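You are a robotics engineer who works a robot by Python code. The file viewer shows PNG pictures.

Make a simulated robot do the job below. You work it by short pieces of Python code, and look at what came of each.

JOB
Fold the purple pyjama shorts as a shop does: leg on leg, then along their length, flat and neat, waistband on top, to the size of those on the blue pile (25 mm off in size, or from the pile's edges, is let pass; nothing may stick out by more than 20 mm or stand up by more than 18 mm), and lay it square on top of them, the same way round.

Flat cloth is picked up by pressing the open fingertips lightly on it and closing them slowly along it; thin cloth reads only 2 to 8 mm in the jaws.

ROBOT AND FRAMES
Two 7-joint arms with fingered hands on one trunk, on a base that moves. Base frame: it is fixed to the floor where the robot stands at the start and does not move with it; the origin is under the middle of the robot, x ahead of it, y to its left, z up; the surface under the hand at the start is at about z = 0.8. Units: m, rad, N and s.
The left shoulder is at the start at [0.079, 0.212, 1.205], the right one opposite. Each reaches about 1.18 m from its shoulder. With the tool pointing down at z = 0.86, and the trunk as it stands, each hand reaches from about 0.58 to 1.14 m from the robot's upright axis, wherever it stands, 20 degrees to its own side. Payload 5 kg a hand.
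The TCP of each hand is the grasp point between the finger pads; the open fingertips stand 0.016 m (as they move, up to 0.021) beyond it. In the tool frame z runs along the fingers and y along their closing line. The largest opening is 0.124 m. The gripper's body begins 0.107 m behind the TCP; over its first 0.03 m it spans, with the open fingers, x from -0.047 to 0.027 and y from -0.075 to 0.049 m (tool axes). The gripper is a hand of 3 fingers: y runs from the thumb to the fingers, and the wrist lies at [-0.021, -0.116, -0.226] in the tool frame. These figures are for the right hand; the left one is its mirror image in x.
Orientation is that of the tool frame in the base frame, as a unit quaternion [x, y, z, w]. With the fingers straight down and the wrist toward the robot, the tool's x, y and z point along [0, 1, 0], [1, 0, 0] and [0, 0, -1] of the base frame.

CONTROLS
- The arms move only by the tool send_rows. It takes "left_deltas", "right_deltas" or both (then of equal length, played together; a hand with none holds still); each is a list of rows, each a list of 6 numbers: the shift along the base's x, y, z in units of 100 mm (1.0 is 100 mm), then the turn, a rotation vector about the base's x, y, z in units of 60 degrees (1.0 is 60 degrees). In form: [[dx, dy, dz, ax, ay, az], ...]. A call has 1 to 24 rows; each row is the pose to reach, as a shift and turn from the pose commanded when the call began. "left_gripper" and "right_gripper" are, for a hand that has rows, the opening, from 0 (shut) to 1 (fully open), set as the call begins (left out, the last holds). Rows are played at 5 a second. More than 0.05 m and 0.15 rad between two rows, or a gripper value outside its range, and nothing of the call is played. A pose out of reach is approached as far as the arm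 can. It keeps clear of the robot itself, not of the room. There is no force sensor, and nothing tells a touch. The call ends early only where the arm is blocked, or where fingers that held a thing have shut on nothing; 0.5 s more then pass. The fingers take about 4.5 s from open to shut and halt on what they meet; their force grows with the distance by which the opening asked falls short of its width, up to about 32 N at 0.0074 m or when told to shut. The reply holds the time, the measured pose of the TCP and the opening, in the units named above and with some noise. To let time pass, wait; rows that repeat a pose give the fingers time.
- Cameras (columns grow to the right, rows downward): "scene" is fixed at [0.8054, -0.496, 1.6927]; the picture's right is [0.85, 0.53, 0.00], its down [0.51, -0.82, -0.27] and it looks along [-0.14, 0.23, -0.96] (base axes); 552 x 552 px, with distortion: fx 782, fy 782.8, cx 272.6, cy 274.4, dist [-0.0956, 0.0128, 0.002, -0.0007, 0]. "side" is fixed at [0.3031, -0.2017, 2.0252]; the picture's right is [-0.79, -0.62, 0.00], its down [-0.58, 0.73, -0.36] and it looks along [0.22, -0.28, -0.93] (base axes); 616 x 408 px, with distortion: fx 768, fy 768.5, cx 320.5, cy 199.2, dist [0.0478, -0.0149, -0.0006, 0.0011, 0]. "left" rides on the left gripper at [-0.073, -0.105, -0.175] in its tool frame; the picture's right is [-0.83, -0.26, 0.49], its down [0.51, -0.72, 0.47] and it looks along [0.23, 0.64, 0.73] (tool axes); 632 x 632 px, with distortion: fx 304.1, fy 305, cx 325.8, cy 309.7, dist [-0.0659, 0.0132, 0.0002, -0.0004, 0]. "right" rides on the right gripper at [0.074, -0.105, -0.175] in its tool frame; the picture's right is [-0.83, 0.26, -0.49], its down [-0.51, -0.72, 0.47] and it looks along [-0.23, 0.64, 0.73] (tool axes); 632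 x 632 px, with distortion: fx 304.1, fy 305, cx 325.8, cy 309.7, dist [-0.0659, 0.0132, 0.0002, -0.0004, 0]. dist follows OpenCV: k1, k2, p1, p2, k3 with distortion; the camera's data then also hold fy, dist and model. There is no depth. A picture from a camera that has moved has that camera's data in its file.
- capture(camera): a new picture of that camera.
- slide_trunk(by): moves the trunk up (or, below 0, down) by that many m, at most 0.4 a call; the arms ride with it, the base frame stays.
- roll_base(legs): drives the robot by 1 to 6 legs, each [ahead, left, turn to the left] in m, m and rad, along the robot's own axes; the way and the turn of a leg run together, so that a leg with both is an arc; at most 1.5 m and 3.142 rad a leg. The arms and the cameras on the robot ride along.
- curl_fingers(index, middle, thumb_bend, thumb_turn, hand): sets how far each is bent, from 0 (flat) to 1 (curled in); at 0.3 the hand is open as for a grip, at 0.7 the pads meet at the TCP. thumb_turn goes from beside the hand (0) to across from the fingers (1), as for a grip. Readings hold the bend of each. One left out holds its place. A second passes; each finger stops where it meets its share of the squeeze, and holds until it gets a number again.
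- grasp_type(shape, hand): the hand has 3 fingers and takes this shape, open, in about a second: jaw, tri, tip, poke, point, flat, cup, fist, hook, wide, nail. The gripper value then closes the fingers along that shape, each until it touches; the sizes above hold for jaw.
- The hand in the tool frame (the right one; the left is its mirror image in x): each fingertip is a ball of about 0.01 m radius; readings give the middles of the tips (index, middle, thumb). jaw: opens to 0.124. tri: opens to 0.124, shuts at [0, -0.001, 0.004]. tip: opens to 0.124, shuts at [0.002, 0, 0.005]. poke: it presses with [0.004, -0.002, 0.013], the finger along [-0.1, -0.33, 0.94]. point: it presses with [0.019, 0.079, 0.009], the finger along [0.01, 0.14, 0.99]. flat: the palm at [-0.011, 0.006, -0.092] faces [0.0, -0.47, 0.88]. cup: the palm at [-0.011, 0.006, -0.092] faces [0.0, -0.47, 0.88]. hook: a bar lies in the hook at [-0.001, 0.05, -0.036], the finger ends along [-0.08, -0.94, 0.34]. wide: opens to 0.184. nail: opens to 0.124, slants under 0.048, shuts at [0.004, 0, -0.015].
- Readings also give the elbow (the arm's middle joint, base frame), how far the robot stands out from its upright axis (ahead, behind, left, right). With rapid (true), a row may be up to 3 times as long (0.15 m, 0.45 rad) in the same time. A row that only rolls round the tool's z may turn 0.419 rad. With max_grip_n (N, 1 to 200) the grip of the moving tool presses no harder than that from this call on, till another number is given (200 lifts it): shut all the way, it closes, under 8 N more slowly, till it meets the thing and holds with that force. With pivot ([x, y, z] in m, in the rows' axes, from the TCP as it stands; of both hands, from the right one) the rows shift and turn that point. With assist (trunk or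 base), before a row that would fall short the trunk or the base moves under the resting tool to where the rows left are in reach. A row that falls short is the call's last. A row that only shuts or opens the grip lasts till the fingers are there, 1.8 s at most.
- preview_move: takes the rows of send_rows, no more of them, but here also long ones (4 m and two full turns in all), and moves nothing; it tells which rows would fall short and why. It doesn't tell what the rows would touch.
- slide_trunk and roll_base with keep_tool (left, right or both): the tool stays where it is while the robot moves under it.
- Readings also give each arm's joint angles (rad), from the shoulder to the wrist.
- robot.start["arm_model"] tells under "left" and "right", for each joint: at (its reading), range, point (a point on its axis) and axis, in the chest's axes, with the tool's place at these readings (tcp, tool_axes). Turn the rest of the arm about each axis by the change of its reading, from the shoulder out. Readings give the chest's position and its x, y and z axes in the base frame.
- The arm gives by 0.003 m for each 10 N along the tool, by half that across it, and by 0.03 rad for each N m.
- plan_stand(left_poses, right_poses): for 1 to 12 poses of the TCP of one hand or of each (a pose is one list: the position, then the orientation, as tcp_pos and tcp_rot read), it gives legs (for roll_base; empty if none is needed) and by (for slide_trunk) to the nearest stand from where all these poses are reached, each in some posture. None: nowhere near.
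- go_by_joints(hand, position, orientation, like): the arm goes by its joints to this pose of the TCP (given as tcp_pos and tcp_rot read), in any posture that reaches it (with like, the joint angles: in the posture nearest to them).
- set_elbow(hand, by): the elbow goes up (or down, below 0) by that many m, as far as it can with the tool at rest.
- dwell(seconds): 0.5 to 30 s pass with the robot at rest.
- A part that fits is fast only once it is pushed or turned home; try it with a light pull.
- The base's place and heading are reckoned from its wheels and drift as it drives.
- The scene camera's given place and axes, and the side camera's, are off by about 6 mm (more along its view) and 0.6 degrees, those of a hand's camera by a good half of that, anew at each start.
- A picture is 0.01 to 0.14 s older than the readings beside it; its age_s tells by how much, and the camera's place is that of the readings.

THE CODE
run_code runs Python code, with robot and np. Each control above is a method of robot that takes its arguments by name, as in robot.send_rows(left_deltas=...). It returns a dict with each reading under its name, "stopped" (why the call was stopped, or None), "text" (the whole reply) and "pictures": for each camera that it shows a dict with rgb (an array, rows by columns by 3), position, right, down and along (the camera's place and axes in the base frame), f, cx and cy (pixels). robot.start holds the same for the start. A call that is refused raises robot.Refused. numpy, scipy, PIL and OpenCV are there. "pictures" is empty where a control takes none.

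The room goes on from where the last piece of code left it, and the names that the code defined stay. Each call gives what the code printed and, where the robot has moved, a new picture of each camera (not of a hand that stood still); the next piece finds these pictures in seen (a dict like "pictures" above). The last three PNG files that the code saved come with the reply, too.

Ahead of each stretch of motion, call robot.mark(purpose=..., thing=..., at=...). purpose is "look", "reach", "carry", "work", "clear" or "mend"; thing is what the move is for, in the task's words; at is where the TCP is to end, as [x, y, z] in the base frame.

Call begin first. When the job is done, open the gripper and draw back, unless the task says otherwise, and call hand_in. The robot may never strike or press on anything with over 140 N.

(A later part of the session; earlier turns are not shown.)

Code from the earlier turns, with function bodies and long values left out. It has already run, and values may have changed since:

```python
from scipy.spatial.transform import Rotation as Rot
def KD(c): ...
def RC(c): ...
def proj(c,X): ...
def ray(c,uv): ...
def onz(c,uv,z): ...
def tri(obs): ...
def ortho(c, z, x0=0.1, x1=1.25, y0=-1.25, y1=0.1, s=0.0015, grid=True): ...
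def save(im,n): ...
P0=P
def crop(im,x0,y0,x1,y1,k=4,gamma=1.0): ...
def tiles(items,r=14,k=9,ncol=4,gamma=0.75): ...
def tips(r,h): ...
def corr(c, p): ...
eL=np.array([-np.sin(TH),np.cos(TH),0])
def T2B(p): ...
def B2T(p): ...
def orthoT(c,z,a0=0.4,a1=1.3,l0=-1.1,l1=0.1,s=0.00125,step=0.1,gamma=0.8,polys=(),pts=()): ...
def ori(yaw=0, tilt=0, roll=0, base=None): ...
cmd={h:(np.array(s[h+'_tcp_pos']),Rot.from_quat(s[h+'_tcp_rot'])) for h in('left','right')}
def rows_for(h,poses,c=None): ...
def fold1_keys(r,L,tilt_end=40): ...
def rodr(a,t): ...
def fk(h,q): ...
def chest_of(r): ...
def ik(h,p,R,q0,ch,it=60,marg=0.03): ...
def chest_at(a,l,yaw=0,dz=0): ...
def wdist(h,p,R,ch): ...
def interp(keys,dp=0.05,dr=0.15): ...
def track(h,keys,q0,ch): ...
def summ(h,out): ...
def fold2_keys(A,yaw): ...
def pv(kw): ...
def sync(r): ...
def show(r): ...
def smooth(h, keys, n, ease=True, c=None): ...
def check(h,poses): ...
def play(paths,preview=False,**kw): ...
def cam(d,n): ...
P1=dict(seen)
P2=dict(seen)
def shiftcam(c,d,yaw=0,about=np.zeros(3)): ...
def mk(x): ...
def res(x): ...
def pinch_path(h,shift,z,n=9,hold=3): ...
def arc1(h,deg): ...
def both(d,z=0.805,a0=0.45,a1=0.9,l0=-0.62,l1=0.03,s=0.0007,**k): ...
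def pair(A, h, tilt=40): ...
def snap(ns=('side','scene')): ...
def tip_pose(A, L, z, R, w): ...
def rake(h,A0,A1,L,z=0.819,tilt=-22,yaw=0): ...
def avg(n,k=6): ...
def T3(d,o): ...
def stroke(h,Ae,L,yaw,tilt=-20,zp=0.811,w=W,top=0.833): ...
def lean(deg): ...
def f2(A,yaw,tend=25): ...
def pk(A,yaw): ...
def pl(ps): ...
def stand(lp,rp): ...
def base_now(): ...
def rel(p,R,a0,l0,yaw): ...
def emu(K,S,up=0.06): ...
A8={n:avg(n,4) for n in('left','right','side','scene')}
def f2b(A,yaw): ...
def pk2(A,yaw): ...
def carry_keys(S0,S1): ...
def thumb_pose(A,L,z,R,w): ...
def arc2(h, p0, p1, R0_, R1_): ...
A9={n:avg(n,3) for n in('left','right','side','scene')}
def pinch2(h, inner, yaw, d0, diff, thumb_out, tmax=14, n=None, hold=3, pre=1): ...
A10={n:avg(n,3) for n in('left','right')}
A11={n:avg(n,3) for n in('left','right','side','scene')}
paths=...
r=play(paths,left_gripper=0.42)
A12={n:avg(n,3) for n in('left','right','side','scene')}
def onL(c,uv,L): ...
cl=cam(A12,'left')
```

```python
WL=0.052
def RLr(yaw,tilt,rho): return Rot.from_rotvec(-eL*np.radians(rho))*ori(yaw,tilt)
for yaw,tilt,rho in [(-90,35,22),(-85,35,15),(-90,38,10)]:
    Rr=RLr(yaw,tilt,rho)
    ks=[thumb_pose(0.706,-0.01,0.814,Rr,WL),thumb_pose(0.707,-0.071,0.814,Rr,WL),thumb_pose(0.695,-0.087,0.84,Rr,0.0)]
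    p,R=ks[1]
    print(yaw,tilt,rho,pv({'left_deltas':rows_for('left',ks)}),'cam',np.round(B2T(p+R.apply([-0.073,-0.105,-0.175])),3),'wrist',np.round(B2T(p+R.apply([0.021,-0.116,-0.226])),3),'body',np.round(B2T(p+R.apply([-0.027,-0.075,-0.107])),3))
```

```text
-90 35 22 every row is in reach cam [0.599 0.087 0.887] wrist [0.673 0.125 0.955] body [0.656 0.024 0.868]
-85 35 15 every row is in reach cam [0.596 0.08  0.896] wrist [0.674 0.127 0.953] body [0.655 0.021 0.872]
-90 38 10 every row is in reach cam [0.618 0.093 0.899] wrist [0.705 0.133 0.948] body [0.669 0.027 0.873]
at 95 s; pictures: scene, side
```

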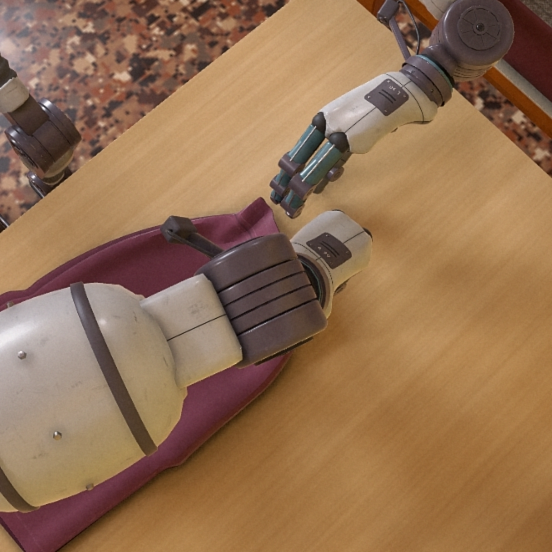

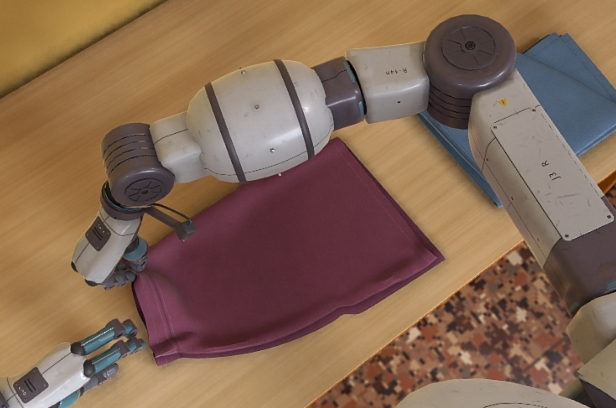

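```python
WL=0.06; Rr=RLr(-90,42,15)
ks=[thumb_pose(0.700,-0.012,0.823,Rr,WL),thumb_pose(0.708,-0.032,0.8145,Rr,WL),thumb_pose(0.708,-0.071,0.814,Rr,WL)]
paths={'left':smooth('left',ks,11)}
play(paths,True)
robot.mark(purpose='mend',thing='waistband of the purple pyjama shorts, regrip with all layers',at=list(ks[-1][0]))
r=play(paths,left_gripper=WL/0.124); show(r); print(B2T(tips(r,'left')))
A13={n:avg(n,3) for n in('left','right')}
save(np.vstack([crop(A13['left']['rgb'],200,310,460,500,4,0.5),crop(A13['right']['rgb'],140,250,400,400,4,0.5)]),'c1.png')
```

```text
{'left': array([0.017, 0.051])} every row is in reach
t 97.6 stopped None base [0.0342, -0.2661, -0.263] chest [0.09, -0.2829, 1.2155]
left T [ 0.7005 -0.0991  0.844 ] err mm [ 0.4 -0.1  0.5] rot err [-0.06 -0.08 -0.03] w 0.0585 bend [0.51, 0.5, 0.52, 1.0]
    tips [[-0.0087, 0.0396, 0.0044], [0.0165, 0.0398, 0.0054], [-0.0002, -0.0402, 0.004]] q [1.073, 1.077, -0.878, 1.852, 2.525, -0.876, -1.838]
right T [ 0.7818 -0.0927  0.8814] err mm [-0.2 -0.7 -0.6] rot err [ 0.12  0.09 -0.14] w 0.0 bend [0.69, 0.7, 0.7, 1.0]
    tips [[0.0047, 0.0115, 0.0047], [-0.0158, 0.0072, 0.0044], [-0.0011, -0.0097, 0.0036]] q [1.969, 0.347, -1.592, 1.609, 1.623, -1.031, -0.347]
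[[ 0.68600961 -0.13142049  0.86419809]
 [ 0.7104999  -0.13224482  0.87016686]
 [ 0.7080628  -0.07191254  0.8150767 ]]
at 98 s; pictures: scene, left, side, c1.png
```

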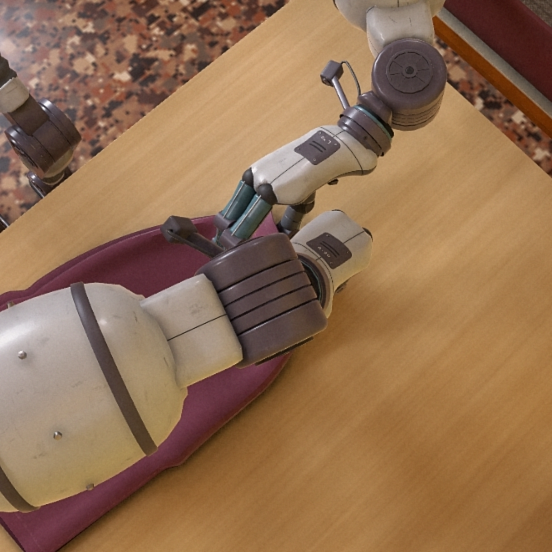

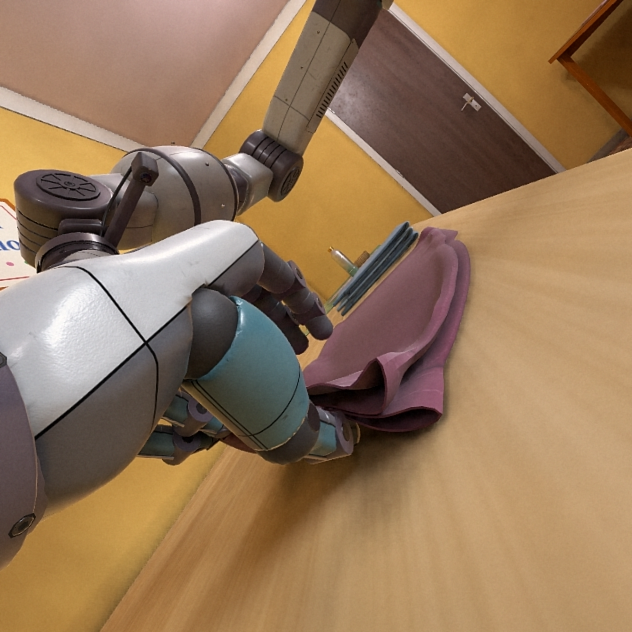

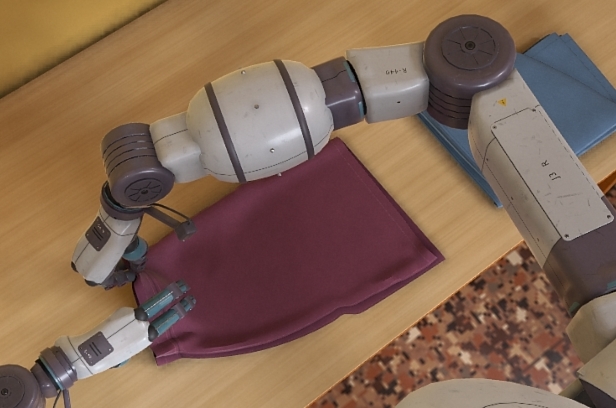

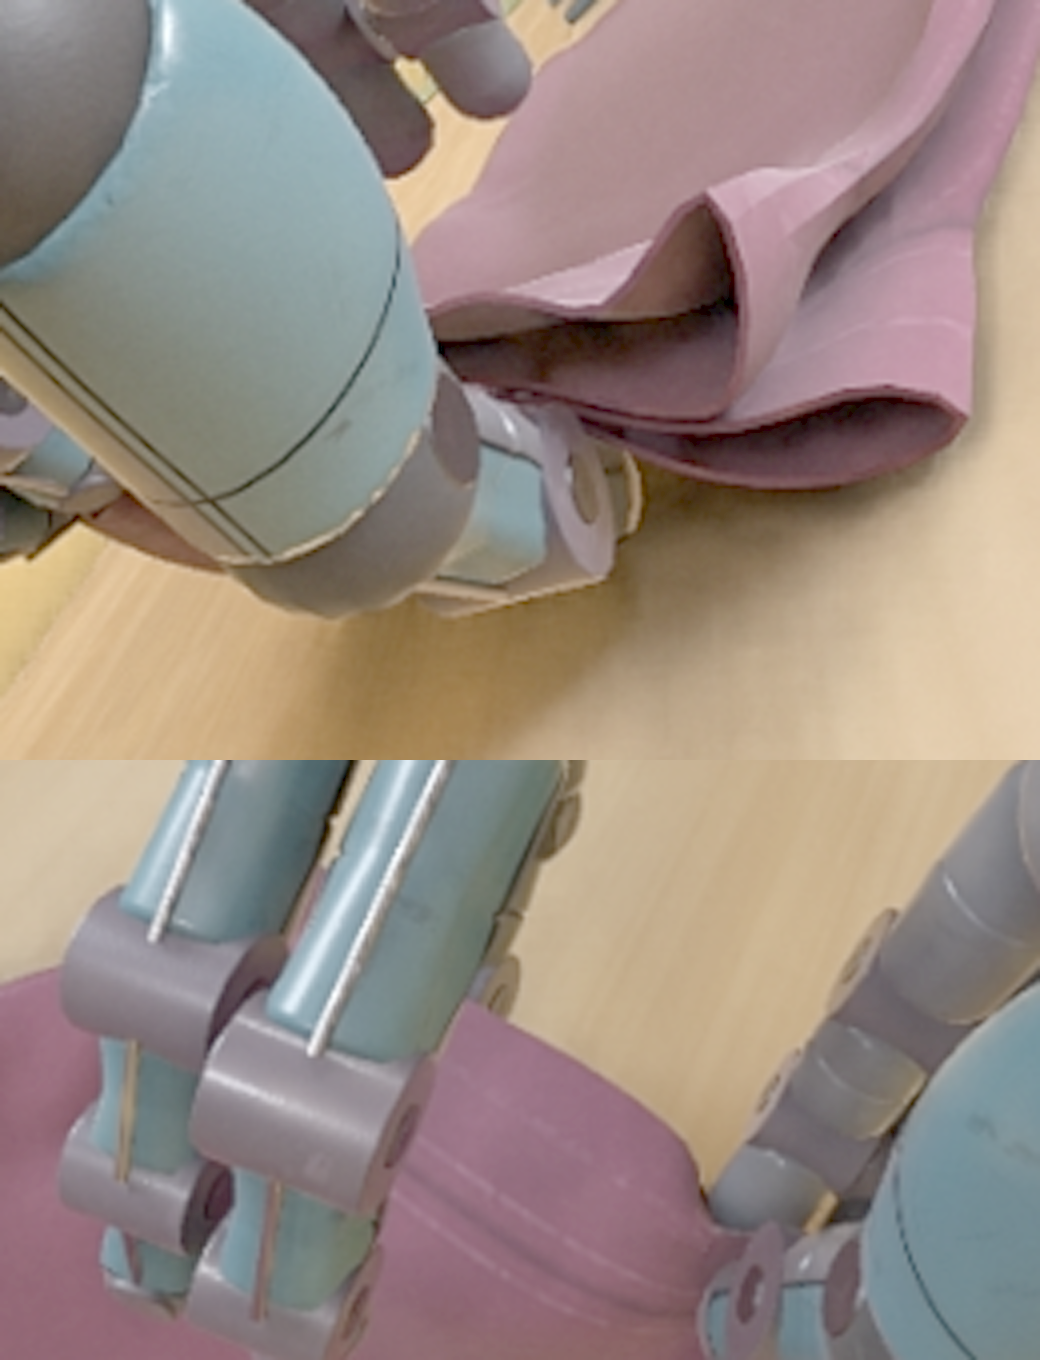

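```python
Rr2=RLr(-90,42,6)
ks=[thumb_pose(0.690,-0.076,0.824,RLr(-90,42,12),WL),thumb_pose(0.664,-0.083,0.840,Rr2,WL)]
robot.mark(purpose='mend',thing='waistband of the purple pyjama shorts, regrip with all layers',at=list(thumb_pose(0.664,-0.083,0.840,Rr2,0)[0]))
paths={'left':smooth('left',ks,6)}
play(paths,True)
r=play(paths); show(r)
A13={n:avg(n,2) for n in('left','right')}
save(np.vstack([crop(A13['left']['rgb'],200,310,460,500,4,0.5),crop(A13['right']['rgb'],140,250,400,400,4,0.5)]),'c1.png')
```

```text
{'left': array([0.014, 0.042])} every row is in reach
t 99.1 stopped None base [0.0342, -0.2661, -0.263] chest [0.0899, -0.283, 1.2155]
left T [ 0.6619 -0.1108  0.8707] err mm [1.1 0.2 0.3] rot err [-0.22 -0.09  0.22] w 0.0589 bend [0.51, 0.5, 0.51, 1.0]
    tips [[-0.0087, 0.0396, 0.0044], [0.0165, 0.0398, 0.0054], [-0.0002, -0.0402, 0.004]] q [1.084, 1.129, -0.894, 1.953, 2.536, -0.84, -1.653]
right T [ 0.7817 -0.0928  0.8813] err mm [-0.3 -0.8 -0.7] rot err [ 0.12  0.09 -0.14] w 0.0 bend [0.69, 0.7, 0.7, 1.0]
    tips [[0.0047, 0.0115, 0.0047], [-0.0158, 0.0072, 0.0044], [-0.0011, -0.0097, 0.0036]] q [1.969, 0.347, -1.592, 1.609, 1.623, -1.031, -0.347]
at 99 s; pictures: scene, left, side, c1.png
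```

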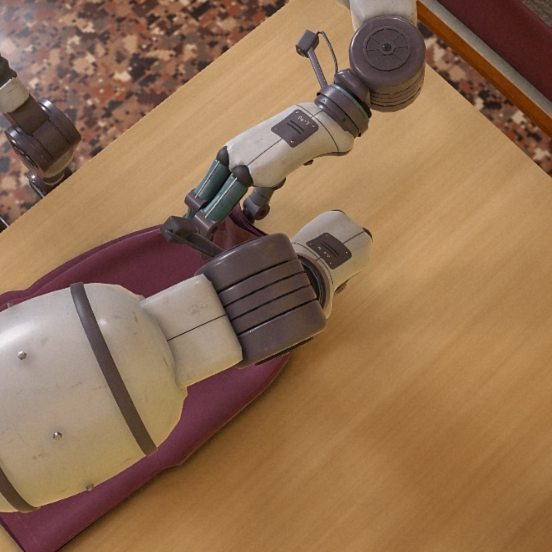

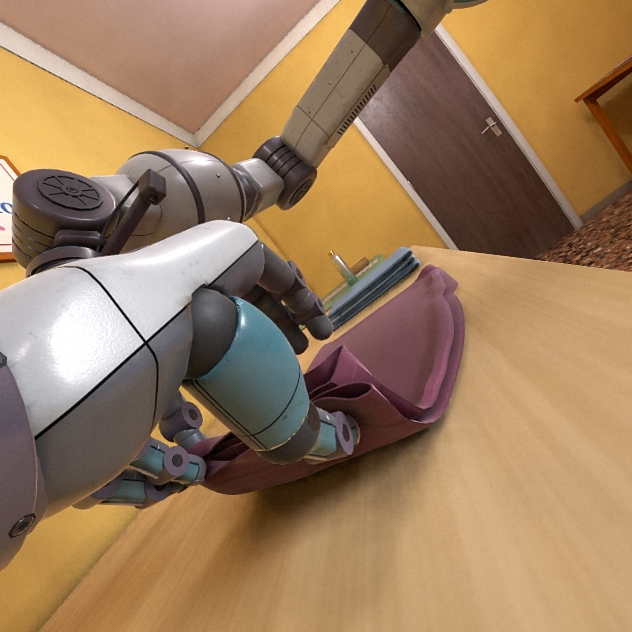

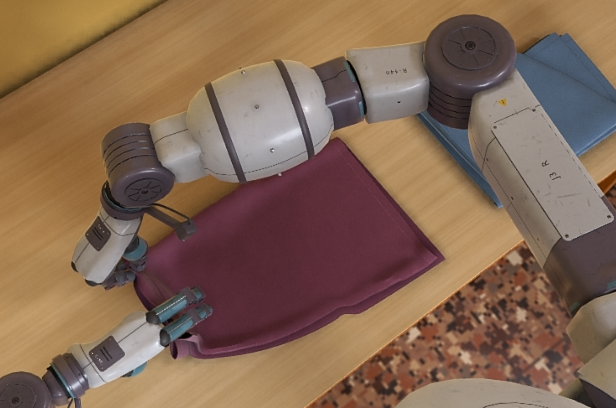

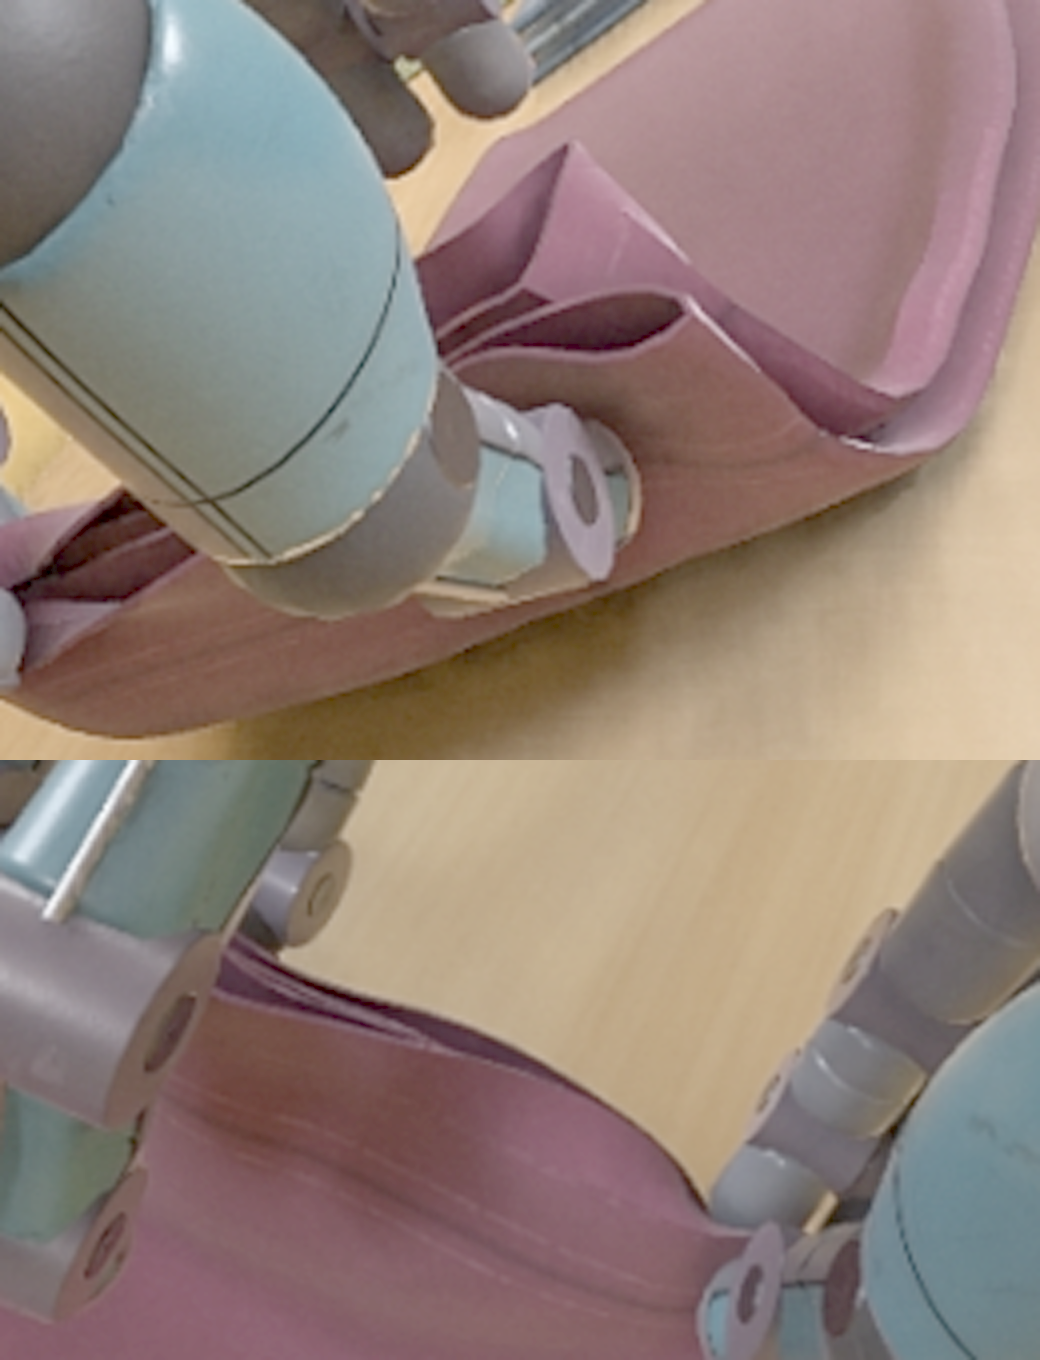

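```python
A13.update({n:avg(n,4) for n in('side','scene')})
save(np.hstack([crop(A13['side']['rgb'],140,300,220,380,7,0.5),crop(A13['scene']['rgb'],190,175,270,255,7,0.5)]),'c1.png')
cl=cam(A13,'left')
print(B2T(tips(r,'left')))
for nm,uv in [('apex',(342.5,346)),('inner',(331,382.5)),('low corner',(372.5,385)),('low edge',(317,400))]:
    print(nm,[(np.round(onL(cl,uv,L),3),np.round(proj(cam(A13,'side'),T2B(onL(cl,uv,L))))) for L in (-0.07,-0.085,-0.10)])
```

```text
[[ 0.65089877 -0.143103    0.89299582]
 [ 0.67602419 -0.14381605  0.89506576]
 [ 0.66475351 -0.08367451  0.84087337]]
apex [(array([ 0.626, -0.07 ,  0.887]), array([174., 356.])), (array([ 0.63 , -0.085,  0.883]), array([182., 348.])), (array([ 0.634, -0.1  ,  0.88 ]), array([189., 340.]))]
inner [(array([ 0.644, -0.07 ,  0.874]), array([169., 348.])), (array([ 0.65 , -0.085,  0.869]), array([176., 339.])), (array([ 0.656, -0.1  ,  0.865]), array([183., 330.]))]
low corner [(array([ 0.626, -0.07 ,  0.86 ]), array([177., 359.])), (array([ 0.63 , -0.085,  0.854]), array([185., 351.])), (array([ 0.635, -0.1  ,  0.848]), array([192., 344.]))]
low edge [(array([ 0.657, -0.07 ,  0.87 ]), array([165., 341.])), (array([ 0.665, -0.085,  0.865]), array([171., 332.])), (array([ 0.672, -0.1  ,  0.86 ]), array([178., 323.]))]
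at 99 s; pictures: c1.png
```

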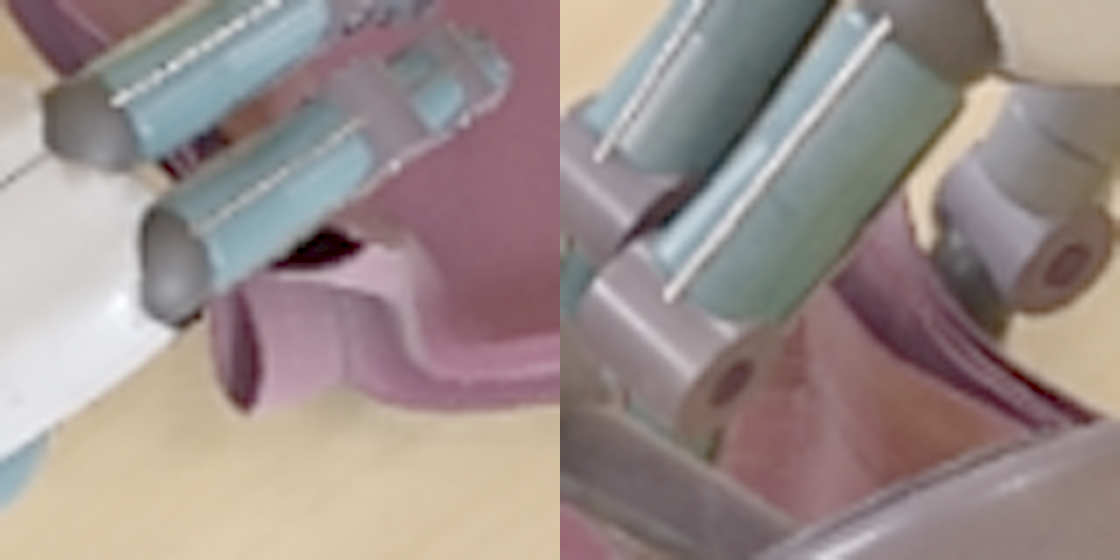

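```python
paths={'left':[thumb_pose(0.662,-0.084,0.839,Rr2,max(0,WL-0.0055*i)) for i in range(1,15)]}
robot.mark(purpose='work',thing='waistband of the purple pyjama shorts',at=list(paths['left'][-1][0]))
r=play(paths,left_gripper=0); show(r)
A14={n:avg(n,2) for n in('left','right')}
save(np.vstack([crop(A14['left']['rgb'],170,310,430,500,4,0.5),crop(A14['right']['rgb'],140,250,400,400,4,0.5)]),'c1.png')
```

```text
t 102.0 stopped None base [0.0342, -0.2661, -0.263] chest [0.09, -0.283, 1.2156]
left T [ 0.6617 -0.0898  0.8498] err mm [ 0.8 -0.1  0.4] rot err [-0.32 -0.1   0.22] w 0.0 bend [0.7, 0.71, 0.7, 1.0]
    tips [[-0.0094, 0.0063, 0.0064], [0.0183, 0.004, 0.0052], [0.0005, -0.0141, 0.0054]] q [1.052, 1.141, -0.892, 1.909, 2.574, -0.878, -1.728]
right T [ 0.7814 -0.0927  0.8809] err mm [-0.6 -0.7 -1.1] rot err [ 0.12  0.09 -0.14] w 0.0 bend [0.69, 0.7, 0.7, 1.0]
    tips [[0.0047, 0.0115, 0.0047], [-0.0158, 0.0072, 0.0044], [-0.0011, -0.0097, 0.0036]] q [1.969, 0.347, -1.592, 1.609, 1.623, -1.031, -0.346]
at 102 s; pictures: scene, left, side, c1.png
```

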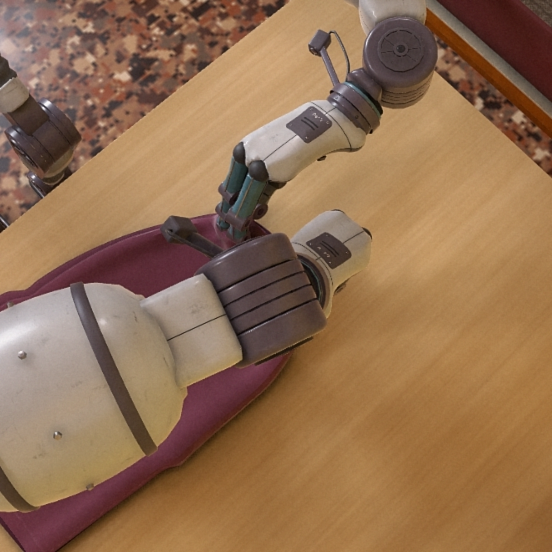

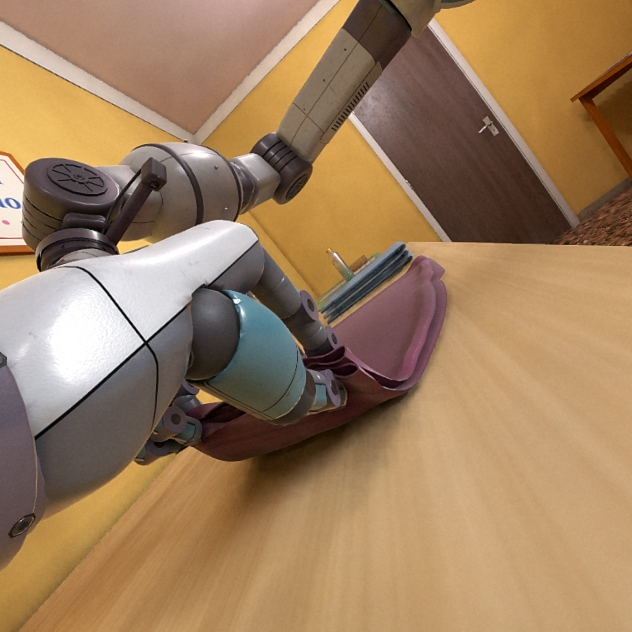

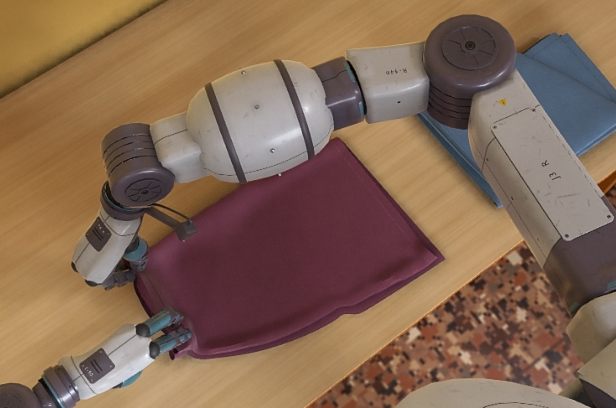

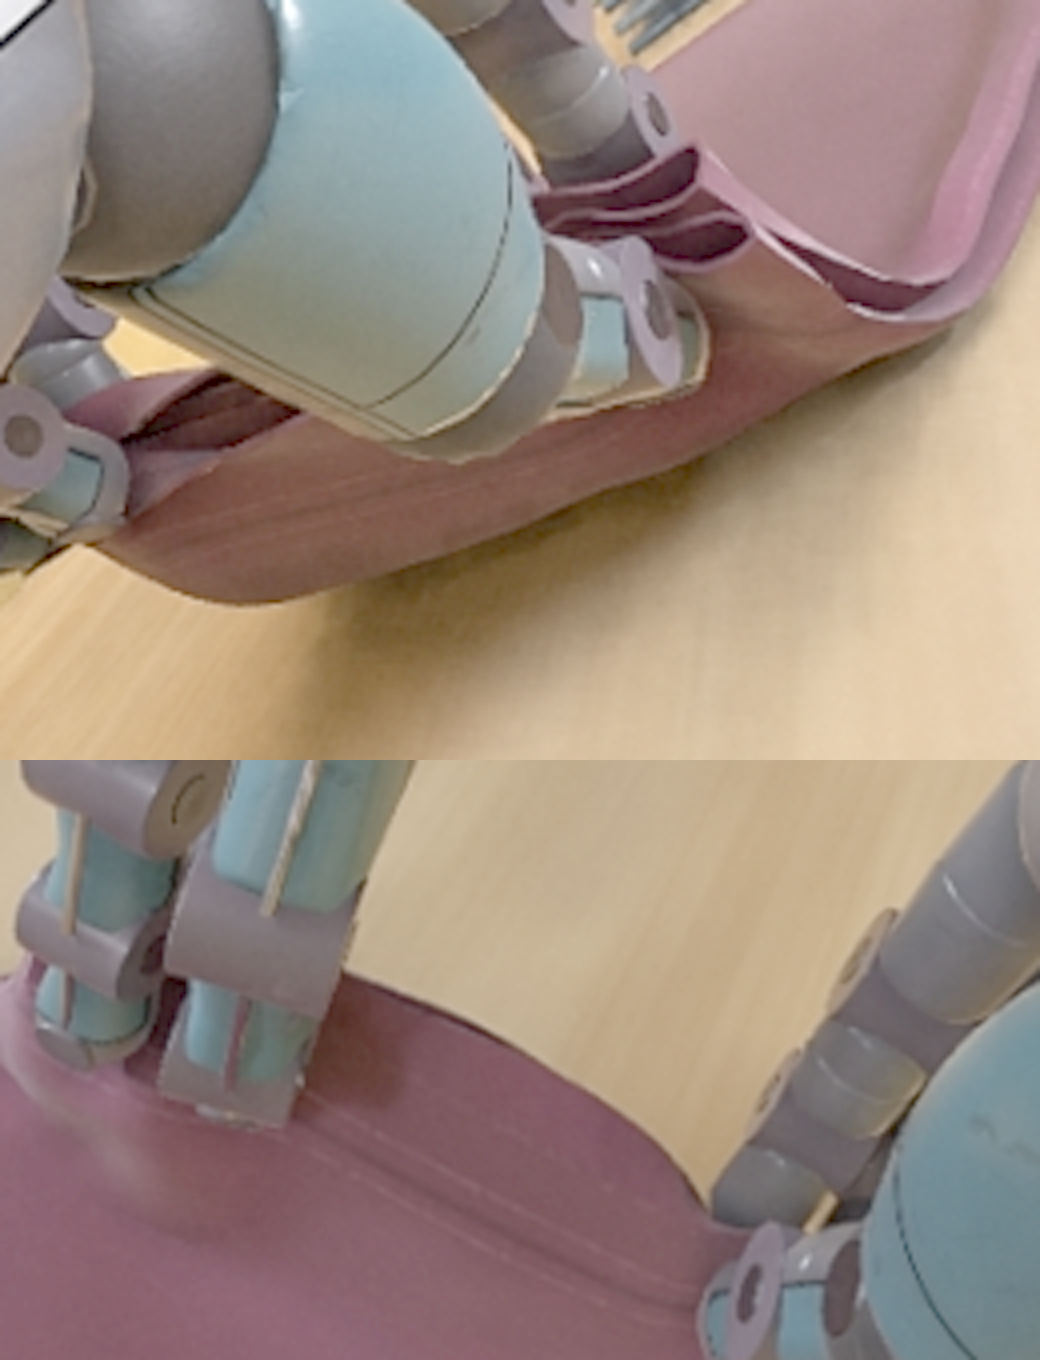

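```python
XH=[(-0.173,0.10),(-0.09,0.178),(-0.03,0.226),(0.02,0.232),(0.09,0.188),(0.173,0.108),(0.226,0.052)]
TL=[32,16,4,-4,-14,-24,-28]; TR=[-8,-5,0,6,15,25,28]
K={'left':[],'right':[]}
for (x,h_),tl_,tr_ in zip(XH,TL,TR):
    f=(x+0.247)/0.494
    K['left'].append((T2B([0.659+0.009*f,-0.309-x,0.808+h_]),ori(-90,tl_)))
    K['right'].append((T2B([0.782+0.010*f,-0.309-x,0.808+h_]),ori(90,tr_)))
paths={h:smooth(h,K[h],24) for h in K}
play(paths,True)
```

```text
{'left': array([0.029, 0.075]), 'right': array([0.028, 0.054])} every row is in reach
at 102 s; pictures: scene, side
```

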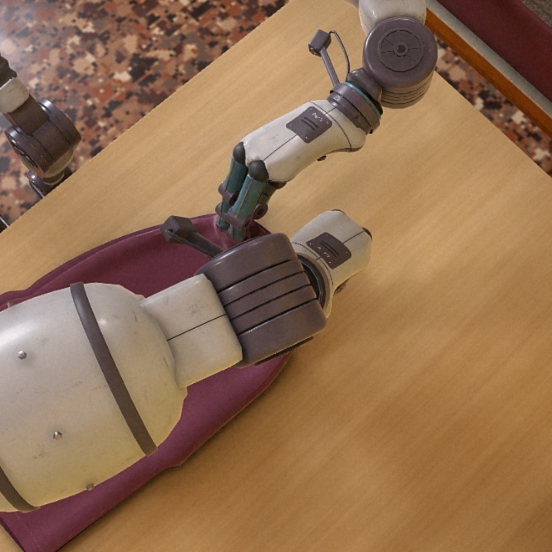

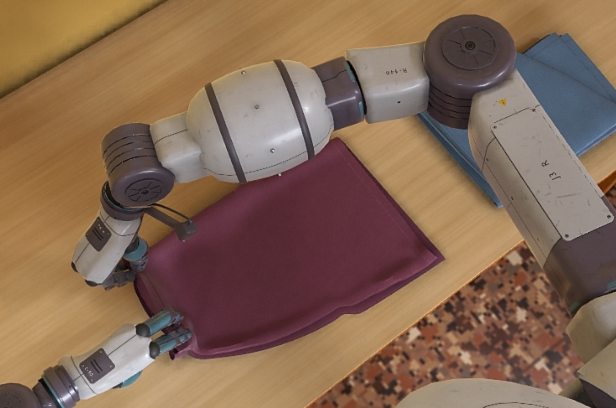

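```python
TL=[32,16,4,-3,-10,-16,-18]; TR=[-8,-5,0,5,12,19,22]
K={'left':[],'right':[]}
for (x,h_),tl_,tr_ in zip(XH,TL,TR):
    f=(x+0.247)/0.494
    K['left'].append((T2B([0.659+0.009*f,-0.309-x,0.808+h_]),ori(-90,tl_)))
    K['right'].append((T2B([0.782+0.010*f,-0.309-x,0.808+h_]),ori(90,tr_)))
paths={h:smooth(h,K[h],24) for h in K}
robot.mark(purpose='work',thing='fold the purple pyjama shorts along their length',at=list(paths['left'][-1][0]))
r=play(paths); show(r)
```

```text
t 107.2 stopped None base [0.0342, -0.2661, -0.263] chest [0.0899, -0.2829, 1.2163]
left T [ 0.6689 -0.5341  0.8602] err mm [1.3 0.9 0.2] rot err [ 0.11 -0.01  0.05] w 0.0 bend [0.7, 0.71, 0.7, 1.0]
    tips [[-0.0086, 0.0062, 0.0054], [0.0172, 0.0044, 0.0055], [0.0017, -0.0135, 0.0049]] q [1.944, 0.037, -1.616, 1.599, 1.426, -1.196, -0.005]
right T [ 0.7909 -0.5358  0.8602] err mm [-0.7 -0.8  0.2] rot err [-0.15  0.12  0.1 ] w 0.0 bend [0.68, 0.7, 0.7, 1.0]
    tips [[0.0047, 0.0115, 0.0047], [-0.0164, 0.0066, 0.0059], [-0.0002, -0.0092, 0.004]] q [1.571, 1.107, -1.239, 1.543, 2.386, -1.143, -1.475]
at 107 s; pictures: scene, right, left, side
```

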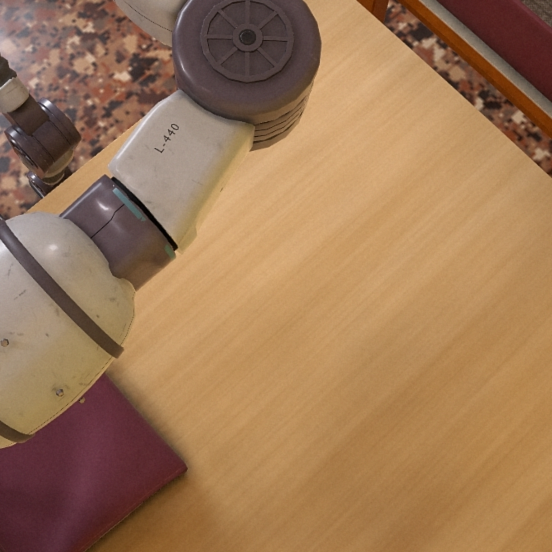

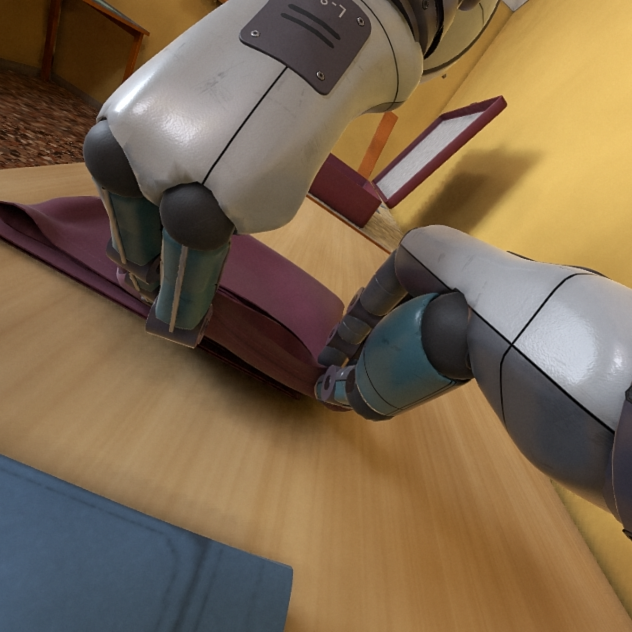

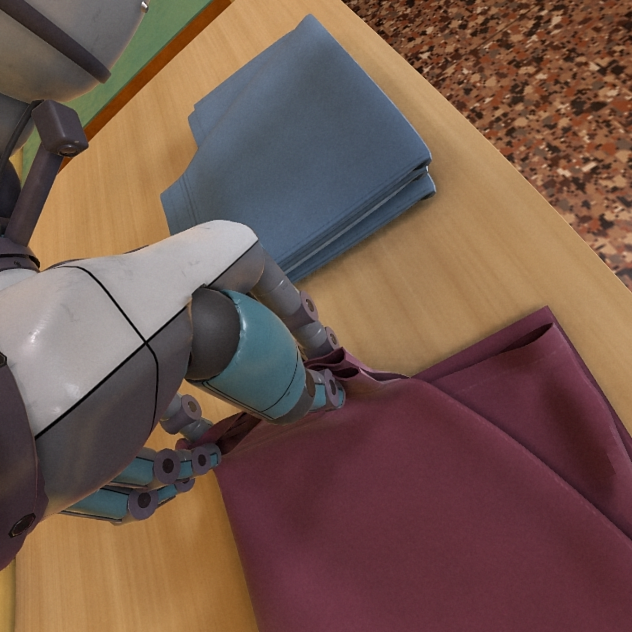

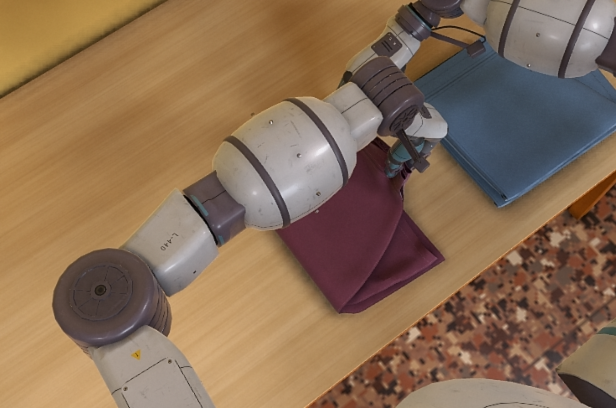

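```python
A15={n:avg(n,3) for n in('left','right','side','scene')}
save(np.hstack([orthoT(cam(A15,n),0.815,0.47,0.87,-0.65,-0.27,0.0008,0.05,0.6) for n in('side','scene')]),'o1.png')
save(orthoT(cam(A15,'left'),0.81,0.47,0.87,-0.65,-0.27,0.0008,0.05,0.6),'o2.png')
save(orthoT(cam(A15,'left'),0.843,0.47,0.87,-1.0,-0.58,0.0008,0.05,0.7),'o3.png')
```

```text
at 107 s; pictures: o1.png, o2.png, o3.png
```

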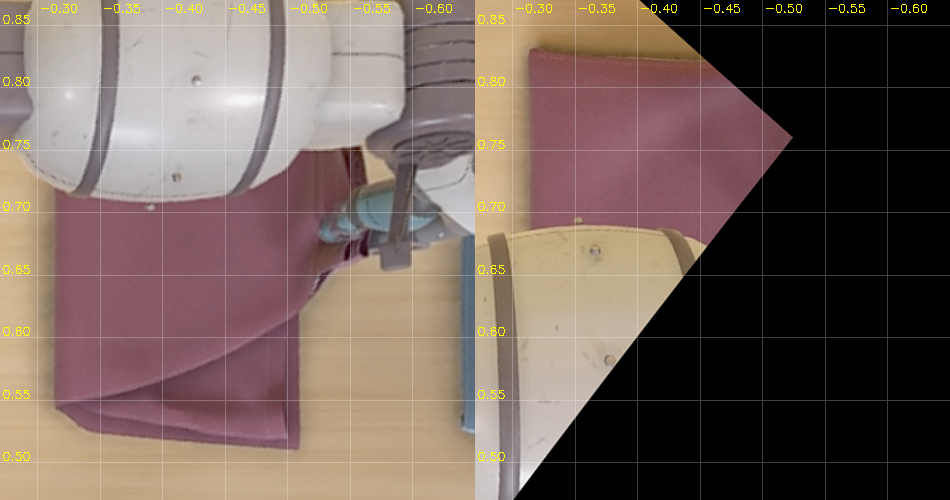

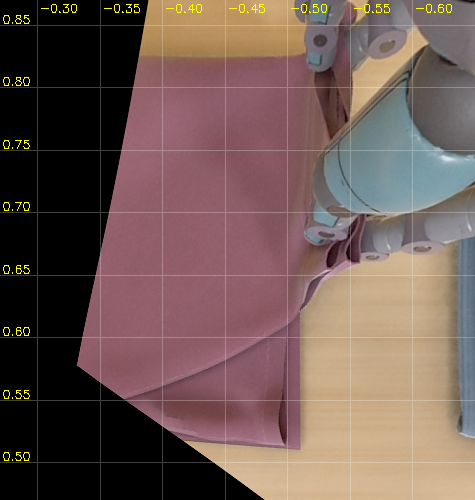

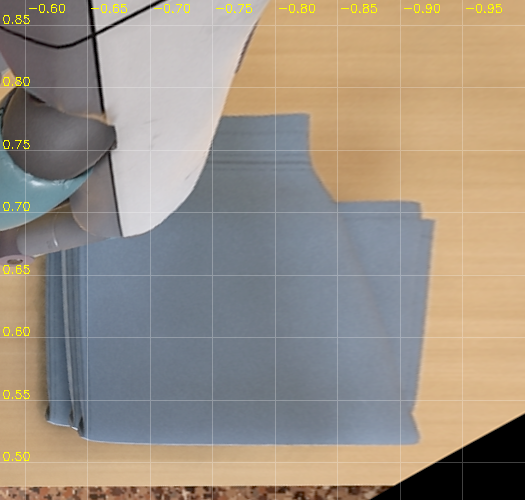

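```python
EL=(T2B([0.668,-0.552,0.826]),ori(-90,-20)); ER=(T2B([0.792,-0.553,0.826]),ori(90,24))
paths={'left':smooth('left',[EL],5),'right':smooth('right',[ER],5)}
robot.mark(purpose='work',thing='fold the purple pyjama shorts along their length',at=list(EL[0]))
r=play(paths); show(r)
paths={}
for h,sg in (('left',-1),('right',1)):
    p,R=cmd[h]; y=R.apply([0,sg,0]); z=R.apply([0,0,1])
    a=[(p+y*0.00275*i,R) for i in range(1,7)]
    e=a[-1][0]
    a+=[(e-z*d-eL*dl,R) for d,dl in [(0.004,0.003),(0.012,0.008),(0.026,0.012),(0.045,0.012),(0.062,0.008),(0.072,0.004)]]
    paths[h]=a
play(paths,True)
robot.mark(purpose='clear',thing='waistband of the purple pyjama shorts',at=list(paths['left'][-1][0]))
r=play(paths,left_gripper=0.27,right_gripper=0.27); show(r)
```

```text
t 108.6 stopped None base [0.0342, -0.2661, -0.263] chest [0.0897, -0.2831, 1.2164]
left T [ 0.6694 -0.5512  0.8266] err mm [1.4 0.8 0.6] rot err [ 0.35 -0.12  0.34] w 0.0 bend [0.7, 0.71, 0.7, 1.0]
    tips [[-0.0086, 0.0062, 0.0054], [0.0172, 0.0044, 0.0055], [0.0017, -0.0135, 0.0049]] q [1.911, -0.023, -1.648, 1.522, 1.4, -1.199, -0.012]
right T [ 0.791  -0.5537  0.8268] err mm [-1.  -0.7  0.8] rot err [-0.04  0.15  0.18] w 0.0 bend [0.68, 0.7, 0.7, 1.0]
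    tips [[0.0047, 0.0115, 0.0047], [-0.0164, 0.0066, 0.0059], [-0.0014, -0.0097, 0.0029]] q [1.503, 1.094, -1.213, 1.47, 2.429, -1.169, -1.573]
{'left': array([0.019, 0.   ]), 'right': array([0.019, 0.   ])} every row is in reach
t 111.5 stopped None base [0.0342, -0.2661, -0.263] chest [0.0903, -0.2832, 1.2149]
left T [ 0.6679 -0.5653  0.8994] err mm [-0.1 -0.2  0.1] rot err [ 0.23 -0.11  0.22] w 0.0365 bend [0.59, 0.59, 0.59, 1.0]
    tips [[-0.0077, 0.0276, 0.0045], [0.0152, 0.0252, 0.0039], [0.0006, -0.028, 0.0039]] q [1.993, -0.047, -1.583, 1.525, 1.475, -1.267, 0.002]
right T [ 0.792  -0.572   0.8982] err mm [ 0.  -0.8 -0.3] rot err [-0.14  0.08 -0.07] w 0.0346 bend [0.59, 0.59, 0.59, 1.0]
    tips [[0.0079, 0.0265, 0.0053], [-0.0163, 0.0268, 0.0051], [0.0004, -0.0278, 0.003]] q [1.593, 1.147, -1.203, 1.51, 2.445, -1.225, -1.491]
at 112 s; pictures: scene, right, left, side
```

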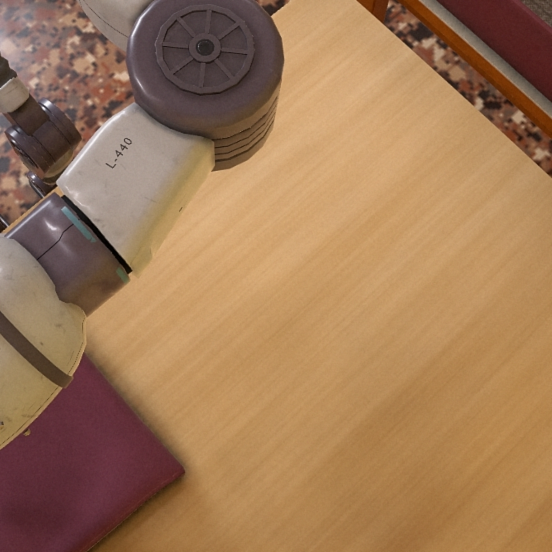

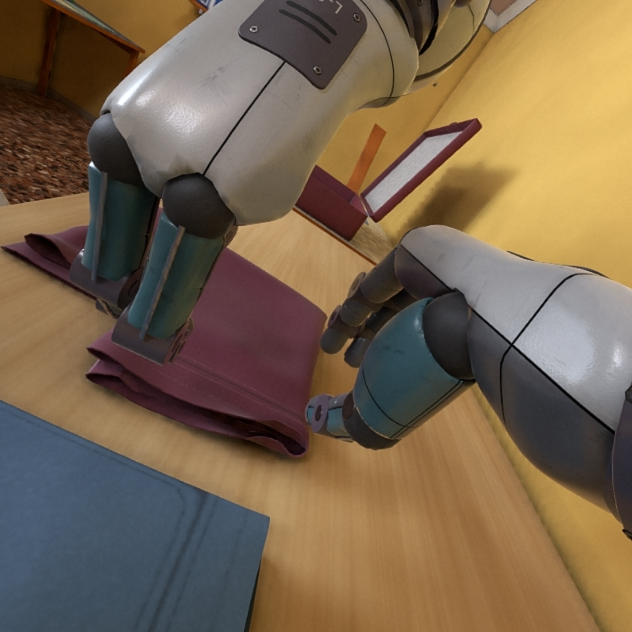

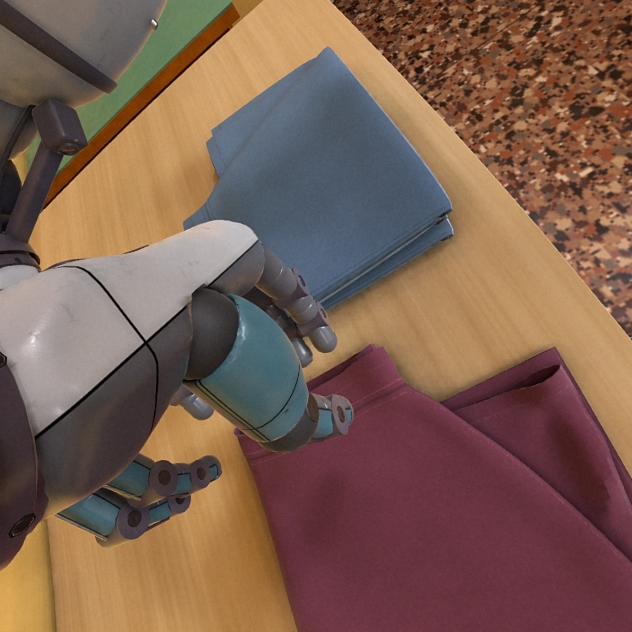

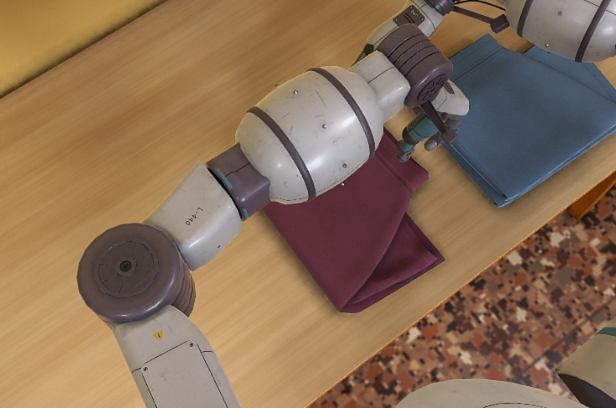

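```python
A16={n:avg(n,4) for n in('left','right','side','scene')}
save(np.hstack([orthoT(cam(A16,n),0.815,0.47,0.87,-0.65,-0.27,0.0008,0.05,0.6) for n in('side','left')]),'o1.png')
save(np.vstack([crop(A16['right']['rgb'],0,210,340,470,3,0.5)]),'c1.png')
it=[(A16['left'],uv,n) for n,uv in [('pw',(184,224)),('ph1',(207,142)),('ph2',(211,130)),('pfr',(328,47)),('pfl',(451,206)),('pfl3',(453,235)),('wn',(371,344)),('wn2',(383,347)),('hem',(556,348)),('hem2',(560,365))]]
it+=[(A15['left'],uv,n) for n,uv in [('pw',(161,194)),('ph1',(188,116)),('ph2',(193,103)),('pfr',(309,15)),('pfl',(430,158))]]
it+=[(A16['right'],(269,517),'pwl'),(A15['right'],(293,567),'pwl'),(P0['side'],(406,86),'pwl'),(P2['side'],(503,201),'pfl'),(P1['right'],(456,490),'pfr')]
save(tiles(it,ncol=5,r=12,k=9),'c2.png')
```

```text
at 112 s; pictures: o1.png, c1.png, c2.png
```

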